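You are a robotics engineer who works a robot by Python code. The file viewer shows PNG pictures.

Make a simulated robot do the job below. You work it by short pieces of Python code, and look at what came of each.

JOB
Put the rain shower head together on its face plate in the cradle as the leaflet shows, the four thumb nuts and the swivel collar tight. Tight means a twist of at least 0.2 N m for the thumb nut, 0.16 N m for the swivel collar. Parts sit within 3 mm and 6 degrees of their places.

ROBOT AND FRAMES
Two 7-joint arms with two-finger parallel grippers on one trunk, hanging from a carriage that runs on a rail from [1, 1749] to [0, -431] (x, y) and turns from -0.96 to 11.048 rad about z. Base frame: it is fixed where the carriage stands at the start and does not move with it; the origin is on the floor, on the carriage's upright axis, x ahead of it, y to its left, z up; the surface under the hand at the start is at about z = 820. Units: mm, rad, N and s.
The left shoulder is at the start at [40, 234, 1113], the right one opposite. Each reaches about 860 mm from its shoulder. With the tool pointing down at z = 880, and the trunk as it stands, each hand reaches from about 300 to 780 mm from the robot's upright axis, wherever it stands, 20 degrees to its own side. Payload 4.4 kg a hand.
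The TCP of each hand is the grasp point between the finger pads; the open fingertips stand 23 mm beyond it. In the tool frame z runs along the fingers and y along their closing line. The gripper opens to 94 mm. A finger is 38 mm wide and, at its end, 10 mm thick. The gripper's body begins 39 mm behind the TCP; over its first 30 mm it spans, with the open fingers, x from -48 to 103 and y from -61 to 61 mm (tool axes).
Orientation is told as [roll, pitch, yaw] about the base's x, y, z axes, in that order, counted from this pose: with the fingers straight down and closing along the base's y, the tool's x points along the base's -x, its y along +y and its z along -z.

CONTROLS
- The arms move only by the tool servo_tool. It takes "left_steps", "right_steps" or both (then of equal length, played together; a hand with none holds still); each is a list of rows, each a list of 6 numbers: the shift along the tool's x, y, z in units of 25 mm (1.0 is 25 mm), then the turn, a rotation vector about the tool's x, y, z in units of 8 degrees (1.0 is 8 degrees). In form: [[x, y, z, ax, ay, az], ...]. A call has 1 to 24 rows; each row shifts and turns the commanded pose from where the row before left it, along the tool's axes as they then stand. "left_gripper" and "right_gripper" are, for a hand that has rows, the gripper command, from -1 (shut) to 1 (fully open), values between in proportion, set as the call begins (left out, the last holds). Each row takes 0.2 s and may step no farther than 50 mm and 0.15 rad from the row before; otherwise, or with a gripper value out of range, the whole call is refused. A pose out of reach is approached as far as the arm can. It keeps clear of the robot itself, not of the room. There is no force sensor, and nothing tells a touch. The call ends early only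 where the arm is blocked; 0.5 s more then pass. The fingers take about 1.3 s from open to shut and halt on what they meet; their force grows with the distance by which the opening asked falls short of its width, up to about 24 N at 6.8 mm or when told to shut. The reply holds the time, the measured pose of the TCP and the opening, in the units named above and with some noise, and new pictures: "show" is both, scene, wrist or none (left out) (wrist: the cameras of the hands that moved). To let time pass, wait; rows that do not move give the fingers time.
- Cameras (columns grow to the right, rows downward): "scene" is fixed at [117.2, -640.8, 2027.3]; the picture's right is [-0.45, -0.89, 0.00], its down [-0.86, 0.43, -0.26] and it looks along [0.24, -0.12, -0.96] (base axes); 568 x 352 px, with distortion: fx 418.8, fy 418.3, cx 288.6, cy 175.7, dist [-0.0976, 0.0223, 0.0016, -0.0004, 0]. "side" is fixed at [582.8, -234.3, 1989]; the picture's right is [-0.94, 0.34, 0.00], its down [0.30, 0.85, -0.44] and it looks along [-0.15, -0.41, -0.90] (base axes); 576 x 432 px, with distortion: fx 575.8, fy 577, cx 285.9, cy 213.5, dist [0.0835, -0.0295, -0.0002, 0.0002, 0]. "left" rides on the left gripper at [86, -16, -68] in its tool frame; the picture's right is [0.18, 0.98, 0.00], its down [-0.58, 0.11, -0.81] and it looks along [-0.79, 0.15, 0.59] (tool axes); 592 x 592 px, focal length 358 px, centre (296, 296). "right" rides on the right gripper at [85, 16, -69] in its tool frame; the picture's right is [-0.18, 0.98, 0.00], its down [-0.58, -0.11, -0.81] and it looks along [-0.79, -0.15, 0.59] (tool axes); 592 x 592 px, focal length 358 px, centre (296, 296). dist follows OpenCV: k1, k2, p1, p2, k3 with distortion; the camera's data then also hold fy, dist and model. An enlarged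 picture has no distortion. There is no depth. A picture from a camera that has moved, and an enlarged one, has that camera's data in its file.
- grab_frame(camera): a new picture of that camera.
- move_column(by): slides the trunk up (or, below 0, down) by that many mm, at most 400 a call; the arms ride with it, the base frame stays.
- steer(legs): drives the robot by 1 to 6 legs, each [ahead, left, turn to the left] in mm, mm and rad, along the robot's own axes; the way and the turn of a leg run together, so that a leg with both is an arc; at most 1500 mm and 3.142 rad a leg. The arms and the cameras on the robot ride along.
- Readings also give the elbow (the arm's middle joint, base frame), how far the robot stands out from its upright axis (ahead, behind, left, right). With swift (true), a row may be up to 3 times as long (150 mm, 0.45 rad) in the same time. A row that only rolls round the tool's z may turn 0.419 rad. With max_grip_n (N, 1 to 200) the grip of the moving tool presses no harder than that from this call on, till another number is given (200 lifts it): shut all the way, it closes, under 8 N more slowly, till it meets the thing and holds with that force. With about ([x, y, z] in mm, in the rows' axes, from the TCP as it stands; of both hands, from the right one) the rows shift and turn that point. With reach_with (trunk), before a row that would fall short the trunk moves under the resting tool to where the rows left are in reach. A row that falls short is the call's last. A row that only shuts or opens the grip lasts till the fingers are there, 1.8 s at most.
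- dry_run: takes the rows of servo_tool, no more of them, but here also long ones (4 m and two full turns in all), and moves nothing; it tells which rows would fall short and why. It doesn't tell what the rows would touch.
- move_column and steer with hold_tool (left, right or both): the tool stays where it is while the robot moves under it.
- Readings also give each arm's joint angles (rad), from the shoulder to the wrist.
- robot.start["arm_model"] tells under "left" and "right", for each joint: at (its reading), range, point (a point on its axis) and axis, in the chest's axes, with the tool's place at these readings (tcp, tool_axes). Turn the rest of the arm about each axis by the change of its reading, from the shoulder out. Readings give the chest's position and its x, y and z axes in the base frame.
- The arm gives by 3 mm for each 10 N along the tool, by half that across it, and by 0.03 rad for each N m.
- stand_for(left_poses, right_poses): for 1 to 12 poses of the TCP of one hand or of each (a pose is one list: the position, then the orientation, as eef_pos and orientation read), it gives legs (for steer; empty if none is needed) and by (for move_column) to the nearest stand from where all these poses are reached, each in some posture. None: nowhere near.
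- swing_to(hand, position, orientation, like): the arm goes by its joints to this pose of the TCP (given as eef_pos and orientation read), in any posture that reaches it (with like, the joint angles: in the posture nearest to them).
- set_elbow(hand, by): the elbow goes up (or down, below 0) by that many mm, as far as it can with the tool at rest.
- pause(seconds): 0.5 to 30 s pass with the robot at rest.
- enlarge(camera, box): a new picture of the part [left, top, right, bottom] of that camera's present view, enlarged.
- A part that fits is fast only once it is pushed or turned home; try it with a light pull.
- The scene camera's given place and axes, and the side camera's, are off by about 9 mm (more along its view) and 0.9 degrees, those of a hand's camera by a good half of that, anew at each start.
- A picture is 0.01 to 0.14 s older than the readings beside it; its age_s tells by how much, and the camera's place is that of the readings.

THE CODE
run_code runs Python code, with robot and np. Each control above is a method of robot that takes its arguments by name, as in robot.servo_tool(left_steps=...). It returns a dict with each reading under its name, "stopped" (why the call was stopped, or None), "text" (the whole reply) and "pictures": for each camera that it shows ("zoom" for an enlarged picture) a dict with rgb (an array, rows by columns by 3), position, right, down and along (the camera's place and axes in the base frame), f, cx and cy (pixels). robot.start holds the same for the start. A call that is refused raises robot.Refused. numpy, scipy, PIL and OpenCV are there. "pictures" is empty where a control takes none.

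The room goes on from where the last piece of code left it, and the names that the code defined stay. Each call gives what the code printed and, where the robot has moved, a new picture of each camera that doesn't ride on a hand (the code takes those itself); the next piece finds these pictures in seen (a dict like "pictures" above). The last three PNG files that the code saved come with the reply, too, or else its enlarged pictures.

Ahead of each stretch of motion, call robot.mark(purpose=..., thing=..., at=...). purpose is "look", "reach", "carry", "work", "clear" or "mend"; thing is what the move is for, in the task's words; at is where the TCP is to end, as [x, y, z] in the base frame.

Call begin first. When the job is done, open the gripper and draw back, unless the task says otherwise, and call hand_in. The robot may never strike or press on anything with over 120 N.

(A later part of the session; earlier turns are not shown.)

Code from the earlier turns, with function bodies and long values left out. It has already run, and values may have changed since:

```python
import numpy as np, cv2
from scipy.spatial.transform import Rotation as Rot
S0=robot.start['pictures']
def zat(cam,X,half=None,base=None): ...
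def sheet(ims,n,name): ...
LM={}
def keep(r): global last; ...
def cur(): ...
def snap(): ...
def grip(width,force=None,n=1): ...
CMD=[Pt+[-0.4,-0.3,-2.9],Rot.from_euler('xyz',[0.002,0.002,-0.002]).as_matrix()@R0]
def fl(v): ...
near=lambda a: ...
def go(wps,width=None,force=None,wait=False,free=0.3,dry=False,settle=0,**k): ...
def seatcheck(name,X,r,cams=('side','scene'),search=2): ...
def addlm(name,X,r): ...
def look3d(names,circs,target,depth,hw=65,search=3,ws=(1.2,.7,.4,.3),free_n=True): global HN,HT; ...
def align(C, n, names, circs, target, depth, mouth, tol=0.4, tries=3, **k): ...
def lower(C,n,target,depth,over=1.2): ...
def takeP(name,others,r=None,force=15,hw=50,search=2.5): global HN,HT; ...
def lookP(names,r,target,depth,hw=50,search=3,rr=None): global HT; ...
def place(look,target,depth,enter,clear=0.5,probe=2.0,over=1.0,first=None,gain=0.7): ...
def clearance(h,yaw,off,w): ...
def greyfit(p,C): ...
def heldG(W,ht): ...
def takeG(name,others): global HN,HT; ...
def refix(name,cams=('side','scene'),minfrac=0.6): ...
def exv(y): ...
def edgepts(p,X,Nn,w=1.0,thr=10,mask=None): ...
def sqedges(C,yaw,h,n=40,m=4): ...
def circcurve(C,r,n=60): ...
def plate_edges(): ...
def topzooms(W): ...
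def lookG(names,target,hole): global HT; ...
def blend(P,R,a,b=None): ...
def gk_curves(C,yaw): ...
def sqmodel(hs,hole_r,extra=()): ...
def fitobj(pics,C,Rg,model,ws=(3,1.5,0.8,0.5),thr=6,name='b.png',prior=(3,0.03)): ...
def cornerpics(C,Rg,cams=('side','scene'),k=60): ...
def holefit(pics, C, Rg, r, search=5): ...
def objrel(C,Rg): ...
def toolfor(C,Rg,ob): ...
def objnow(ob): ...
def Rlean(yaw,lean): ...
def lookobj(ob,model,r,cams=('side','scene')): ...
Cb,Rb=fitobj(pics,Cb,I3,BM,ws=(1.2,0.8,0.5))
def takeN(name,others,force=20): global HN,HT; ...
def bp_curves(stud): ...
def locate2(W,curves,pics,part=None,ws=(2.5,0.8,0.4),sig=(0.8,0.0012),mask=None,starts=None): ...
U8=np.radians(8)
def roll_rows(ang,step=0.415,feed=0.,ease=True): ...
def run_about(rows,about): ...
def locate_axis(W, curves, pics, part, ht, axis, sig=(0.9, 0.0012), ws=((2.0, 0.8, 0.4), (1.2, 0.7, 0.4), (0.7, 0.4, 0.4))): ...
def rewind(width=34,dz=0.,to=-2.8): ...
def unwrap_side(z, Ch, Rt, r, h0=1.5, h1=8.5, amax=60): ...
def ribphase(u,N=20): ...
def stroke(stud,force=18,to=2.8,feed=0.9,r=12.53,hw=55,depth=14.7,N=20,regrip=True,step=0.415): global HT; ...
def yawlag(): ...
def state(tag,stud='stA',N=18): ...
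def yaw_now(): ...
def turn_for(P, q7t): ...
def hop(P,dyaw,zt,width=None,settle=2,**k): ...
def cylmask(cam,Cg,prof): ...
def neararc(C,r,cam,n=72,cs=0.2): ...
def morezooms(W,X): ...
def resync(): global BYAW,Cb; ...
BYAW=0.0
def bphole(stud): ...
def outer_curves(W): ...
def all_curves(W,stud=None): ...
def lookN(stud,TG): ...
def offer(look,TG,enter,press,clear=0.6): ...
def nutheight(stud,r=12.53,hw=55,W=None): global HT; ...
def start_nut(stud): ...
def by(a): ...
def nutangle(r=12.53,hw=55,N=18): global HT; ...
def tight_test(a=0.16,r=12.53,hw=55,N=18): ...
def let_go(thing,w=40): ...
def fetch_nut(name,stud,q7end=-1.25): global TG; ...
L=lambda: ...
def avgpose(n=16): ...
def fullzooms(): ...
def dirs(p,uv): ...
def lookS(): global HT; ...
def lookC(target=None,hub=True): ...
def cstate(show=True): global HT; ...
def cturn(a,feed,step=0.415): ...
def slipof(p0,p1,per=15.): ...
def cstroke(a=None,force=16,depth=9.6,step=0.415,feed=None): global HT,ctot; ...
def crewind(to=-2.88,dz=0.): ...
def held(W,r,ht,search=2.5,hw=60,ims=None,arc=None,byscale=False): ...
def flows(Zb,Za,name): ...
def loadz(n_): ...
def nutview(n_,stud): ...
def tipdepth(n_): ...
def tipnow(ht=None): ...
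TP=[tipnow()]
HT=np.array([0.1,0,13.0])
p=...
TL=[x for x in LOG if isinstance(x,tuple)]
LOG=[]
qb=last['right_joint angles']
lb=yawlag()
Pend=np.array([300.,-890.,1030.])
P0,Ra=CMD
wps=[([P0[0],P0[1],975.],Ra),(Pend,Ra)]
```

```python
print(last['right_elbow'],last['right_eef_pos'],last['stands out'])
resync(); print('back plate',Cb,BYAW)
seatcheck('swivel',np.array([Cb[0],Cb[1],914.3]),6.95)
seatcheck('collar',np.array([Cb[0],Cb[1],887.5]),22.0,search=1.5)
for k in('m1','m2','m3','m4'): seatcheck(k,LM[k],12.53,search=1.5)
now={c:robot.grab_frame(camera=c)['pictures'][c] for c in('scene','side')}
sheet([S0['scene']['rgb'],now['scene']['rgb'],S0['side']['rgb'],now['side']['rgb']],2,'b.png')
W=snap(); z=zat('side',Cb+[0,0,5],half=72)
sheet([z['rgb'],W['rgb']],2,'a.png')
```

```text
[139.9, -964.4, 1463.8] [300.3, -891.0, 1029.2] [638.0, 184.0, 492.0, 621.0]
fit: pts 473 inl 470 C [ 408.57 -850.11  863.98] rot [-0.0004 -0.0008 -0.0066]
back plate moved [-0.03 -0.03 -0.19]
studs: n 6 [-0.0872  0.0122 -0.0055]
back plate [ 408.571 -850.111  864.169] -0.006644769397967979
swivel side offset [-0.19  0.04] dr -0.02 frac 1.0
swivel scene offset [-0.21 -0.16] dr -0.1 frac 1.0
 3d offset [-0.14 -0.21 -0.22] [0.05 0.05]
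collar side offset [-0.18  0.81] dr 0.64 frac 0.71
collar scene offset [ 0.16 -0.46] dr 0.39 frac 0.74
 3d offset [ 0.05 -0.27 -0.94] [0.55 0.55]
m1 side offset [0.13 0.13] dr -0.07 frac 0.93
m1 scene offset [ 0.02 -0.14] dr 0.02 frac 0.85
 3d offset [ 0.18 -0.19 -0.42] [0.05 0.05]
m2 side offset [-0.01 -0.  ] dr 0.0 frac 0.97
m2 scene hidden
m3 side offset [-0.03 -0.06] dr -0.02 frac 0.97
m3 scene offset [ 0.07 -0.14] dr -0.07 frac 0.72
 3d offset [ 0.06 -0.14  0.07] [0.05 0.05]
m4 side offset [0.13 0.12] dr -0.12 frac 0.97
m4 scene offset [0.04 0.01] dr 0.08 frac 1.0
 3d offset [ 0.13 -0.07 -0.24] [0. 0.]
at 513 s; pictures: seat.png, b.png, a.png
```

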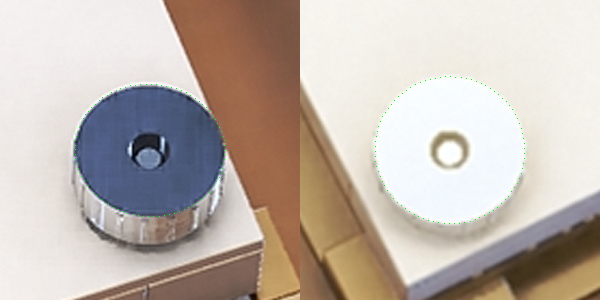

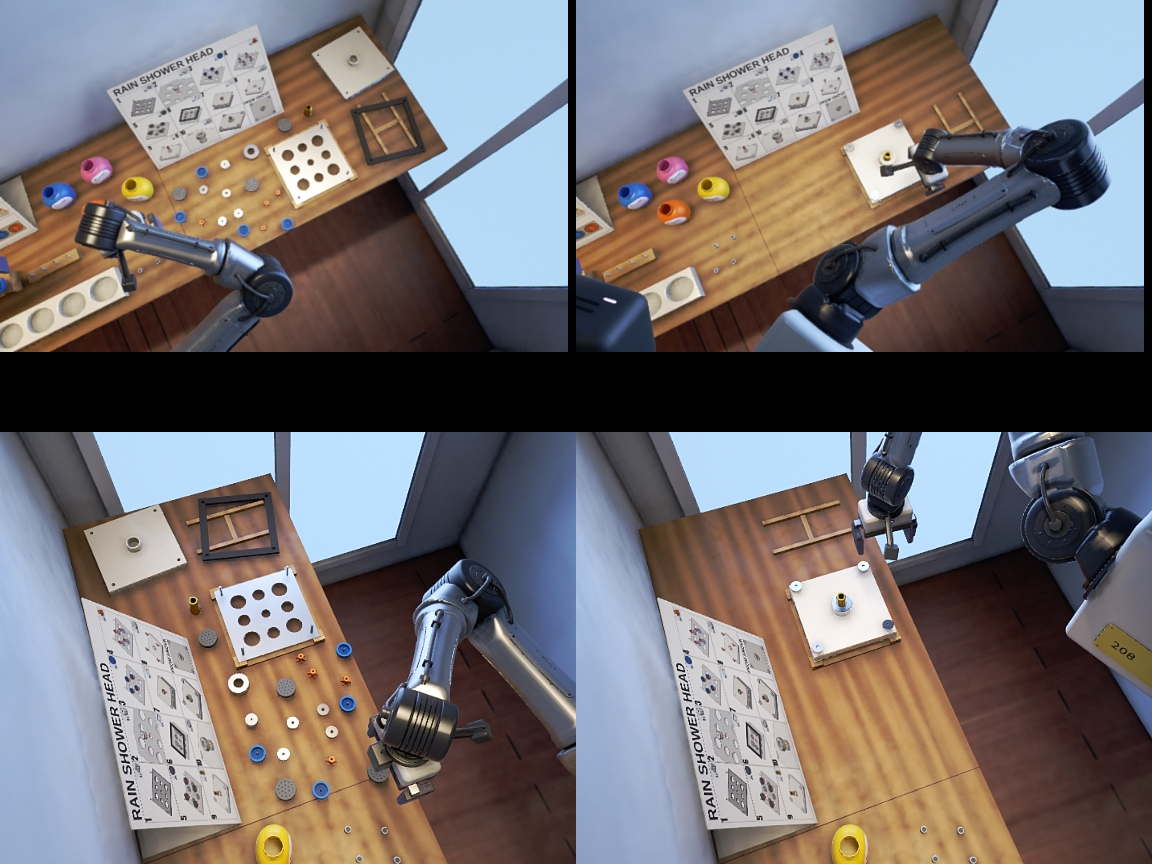

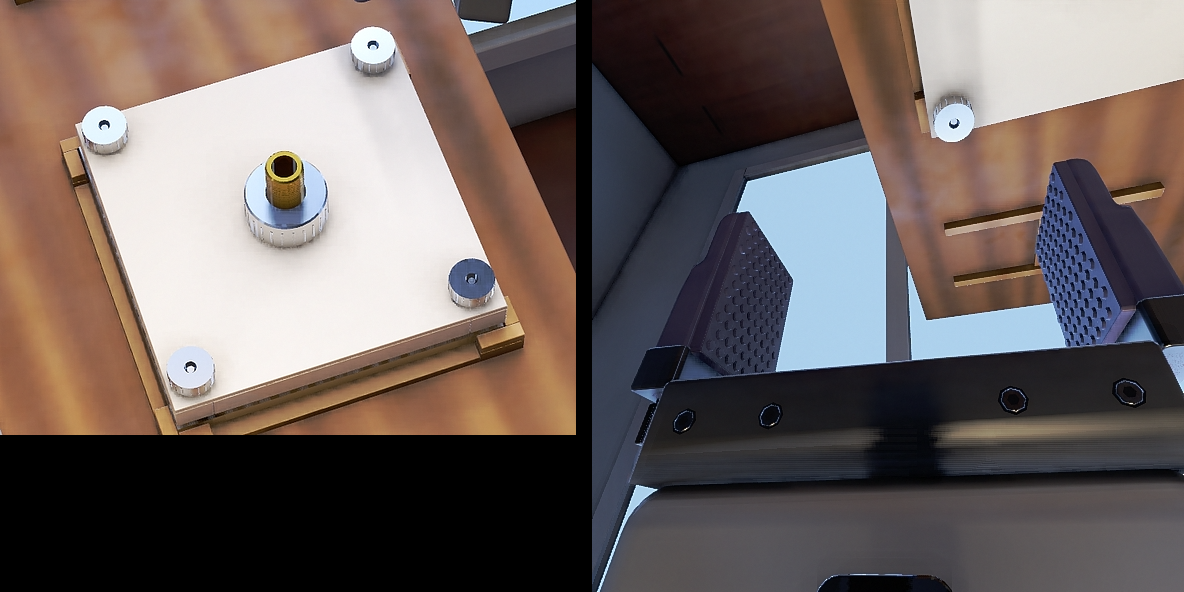

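Request:
hand_in()

```text
Handed in.
```

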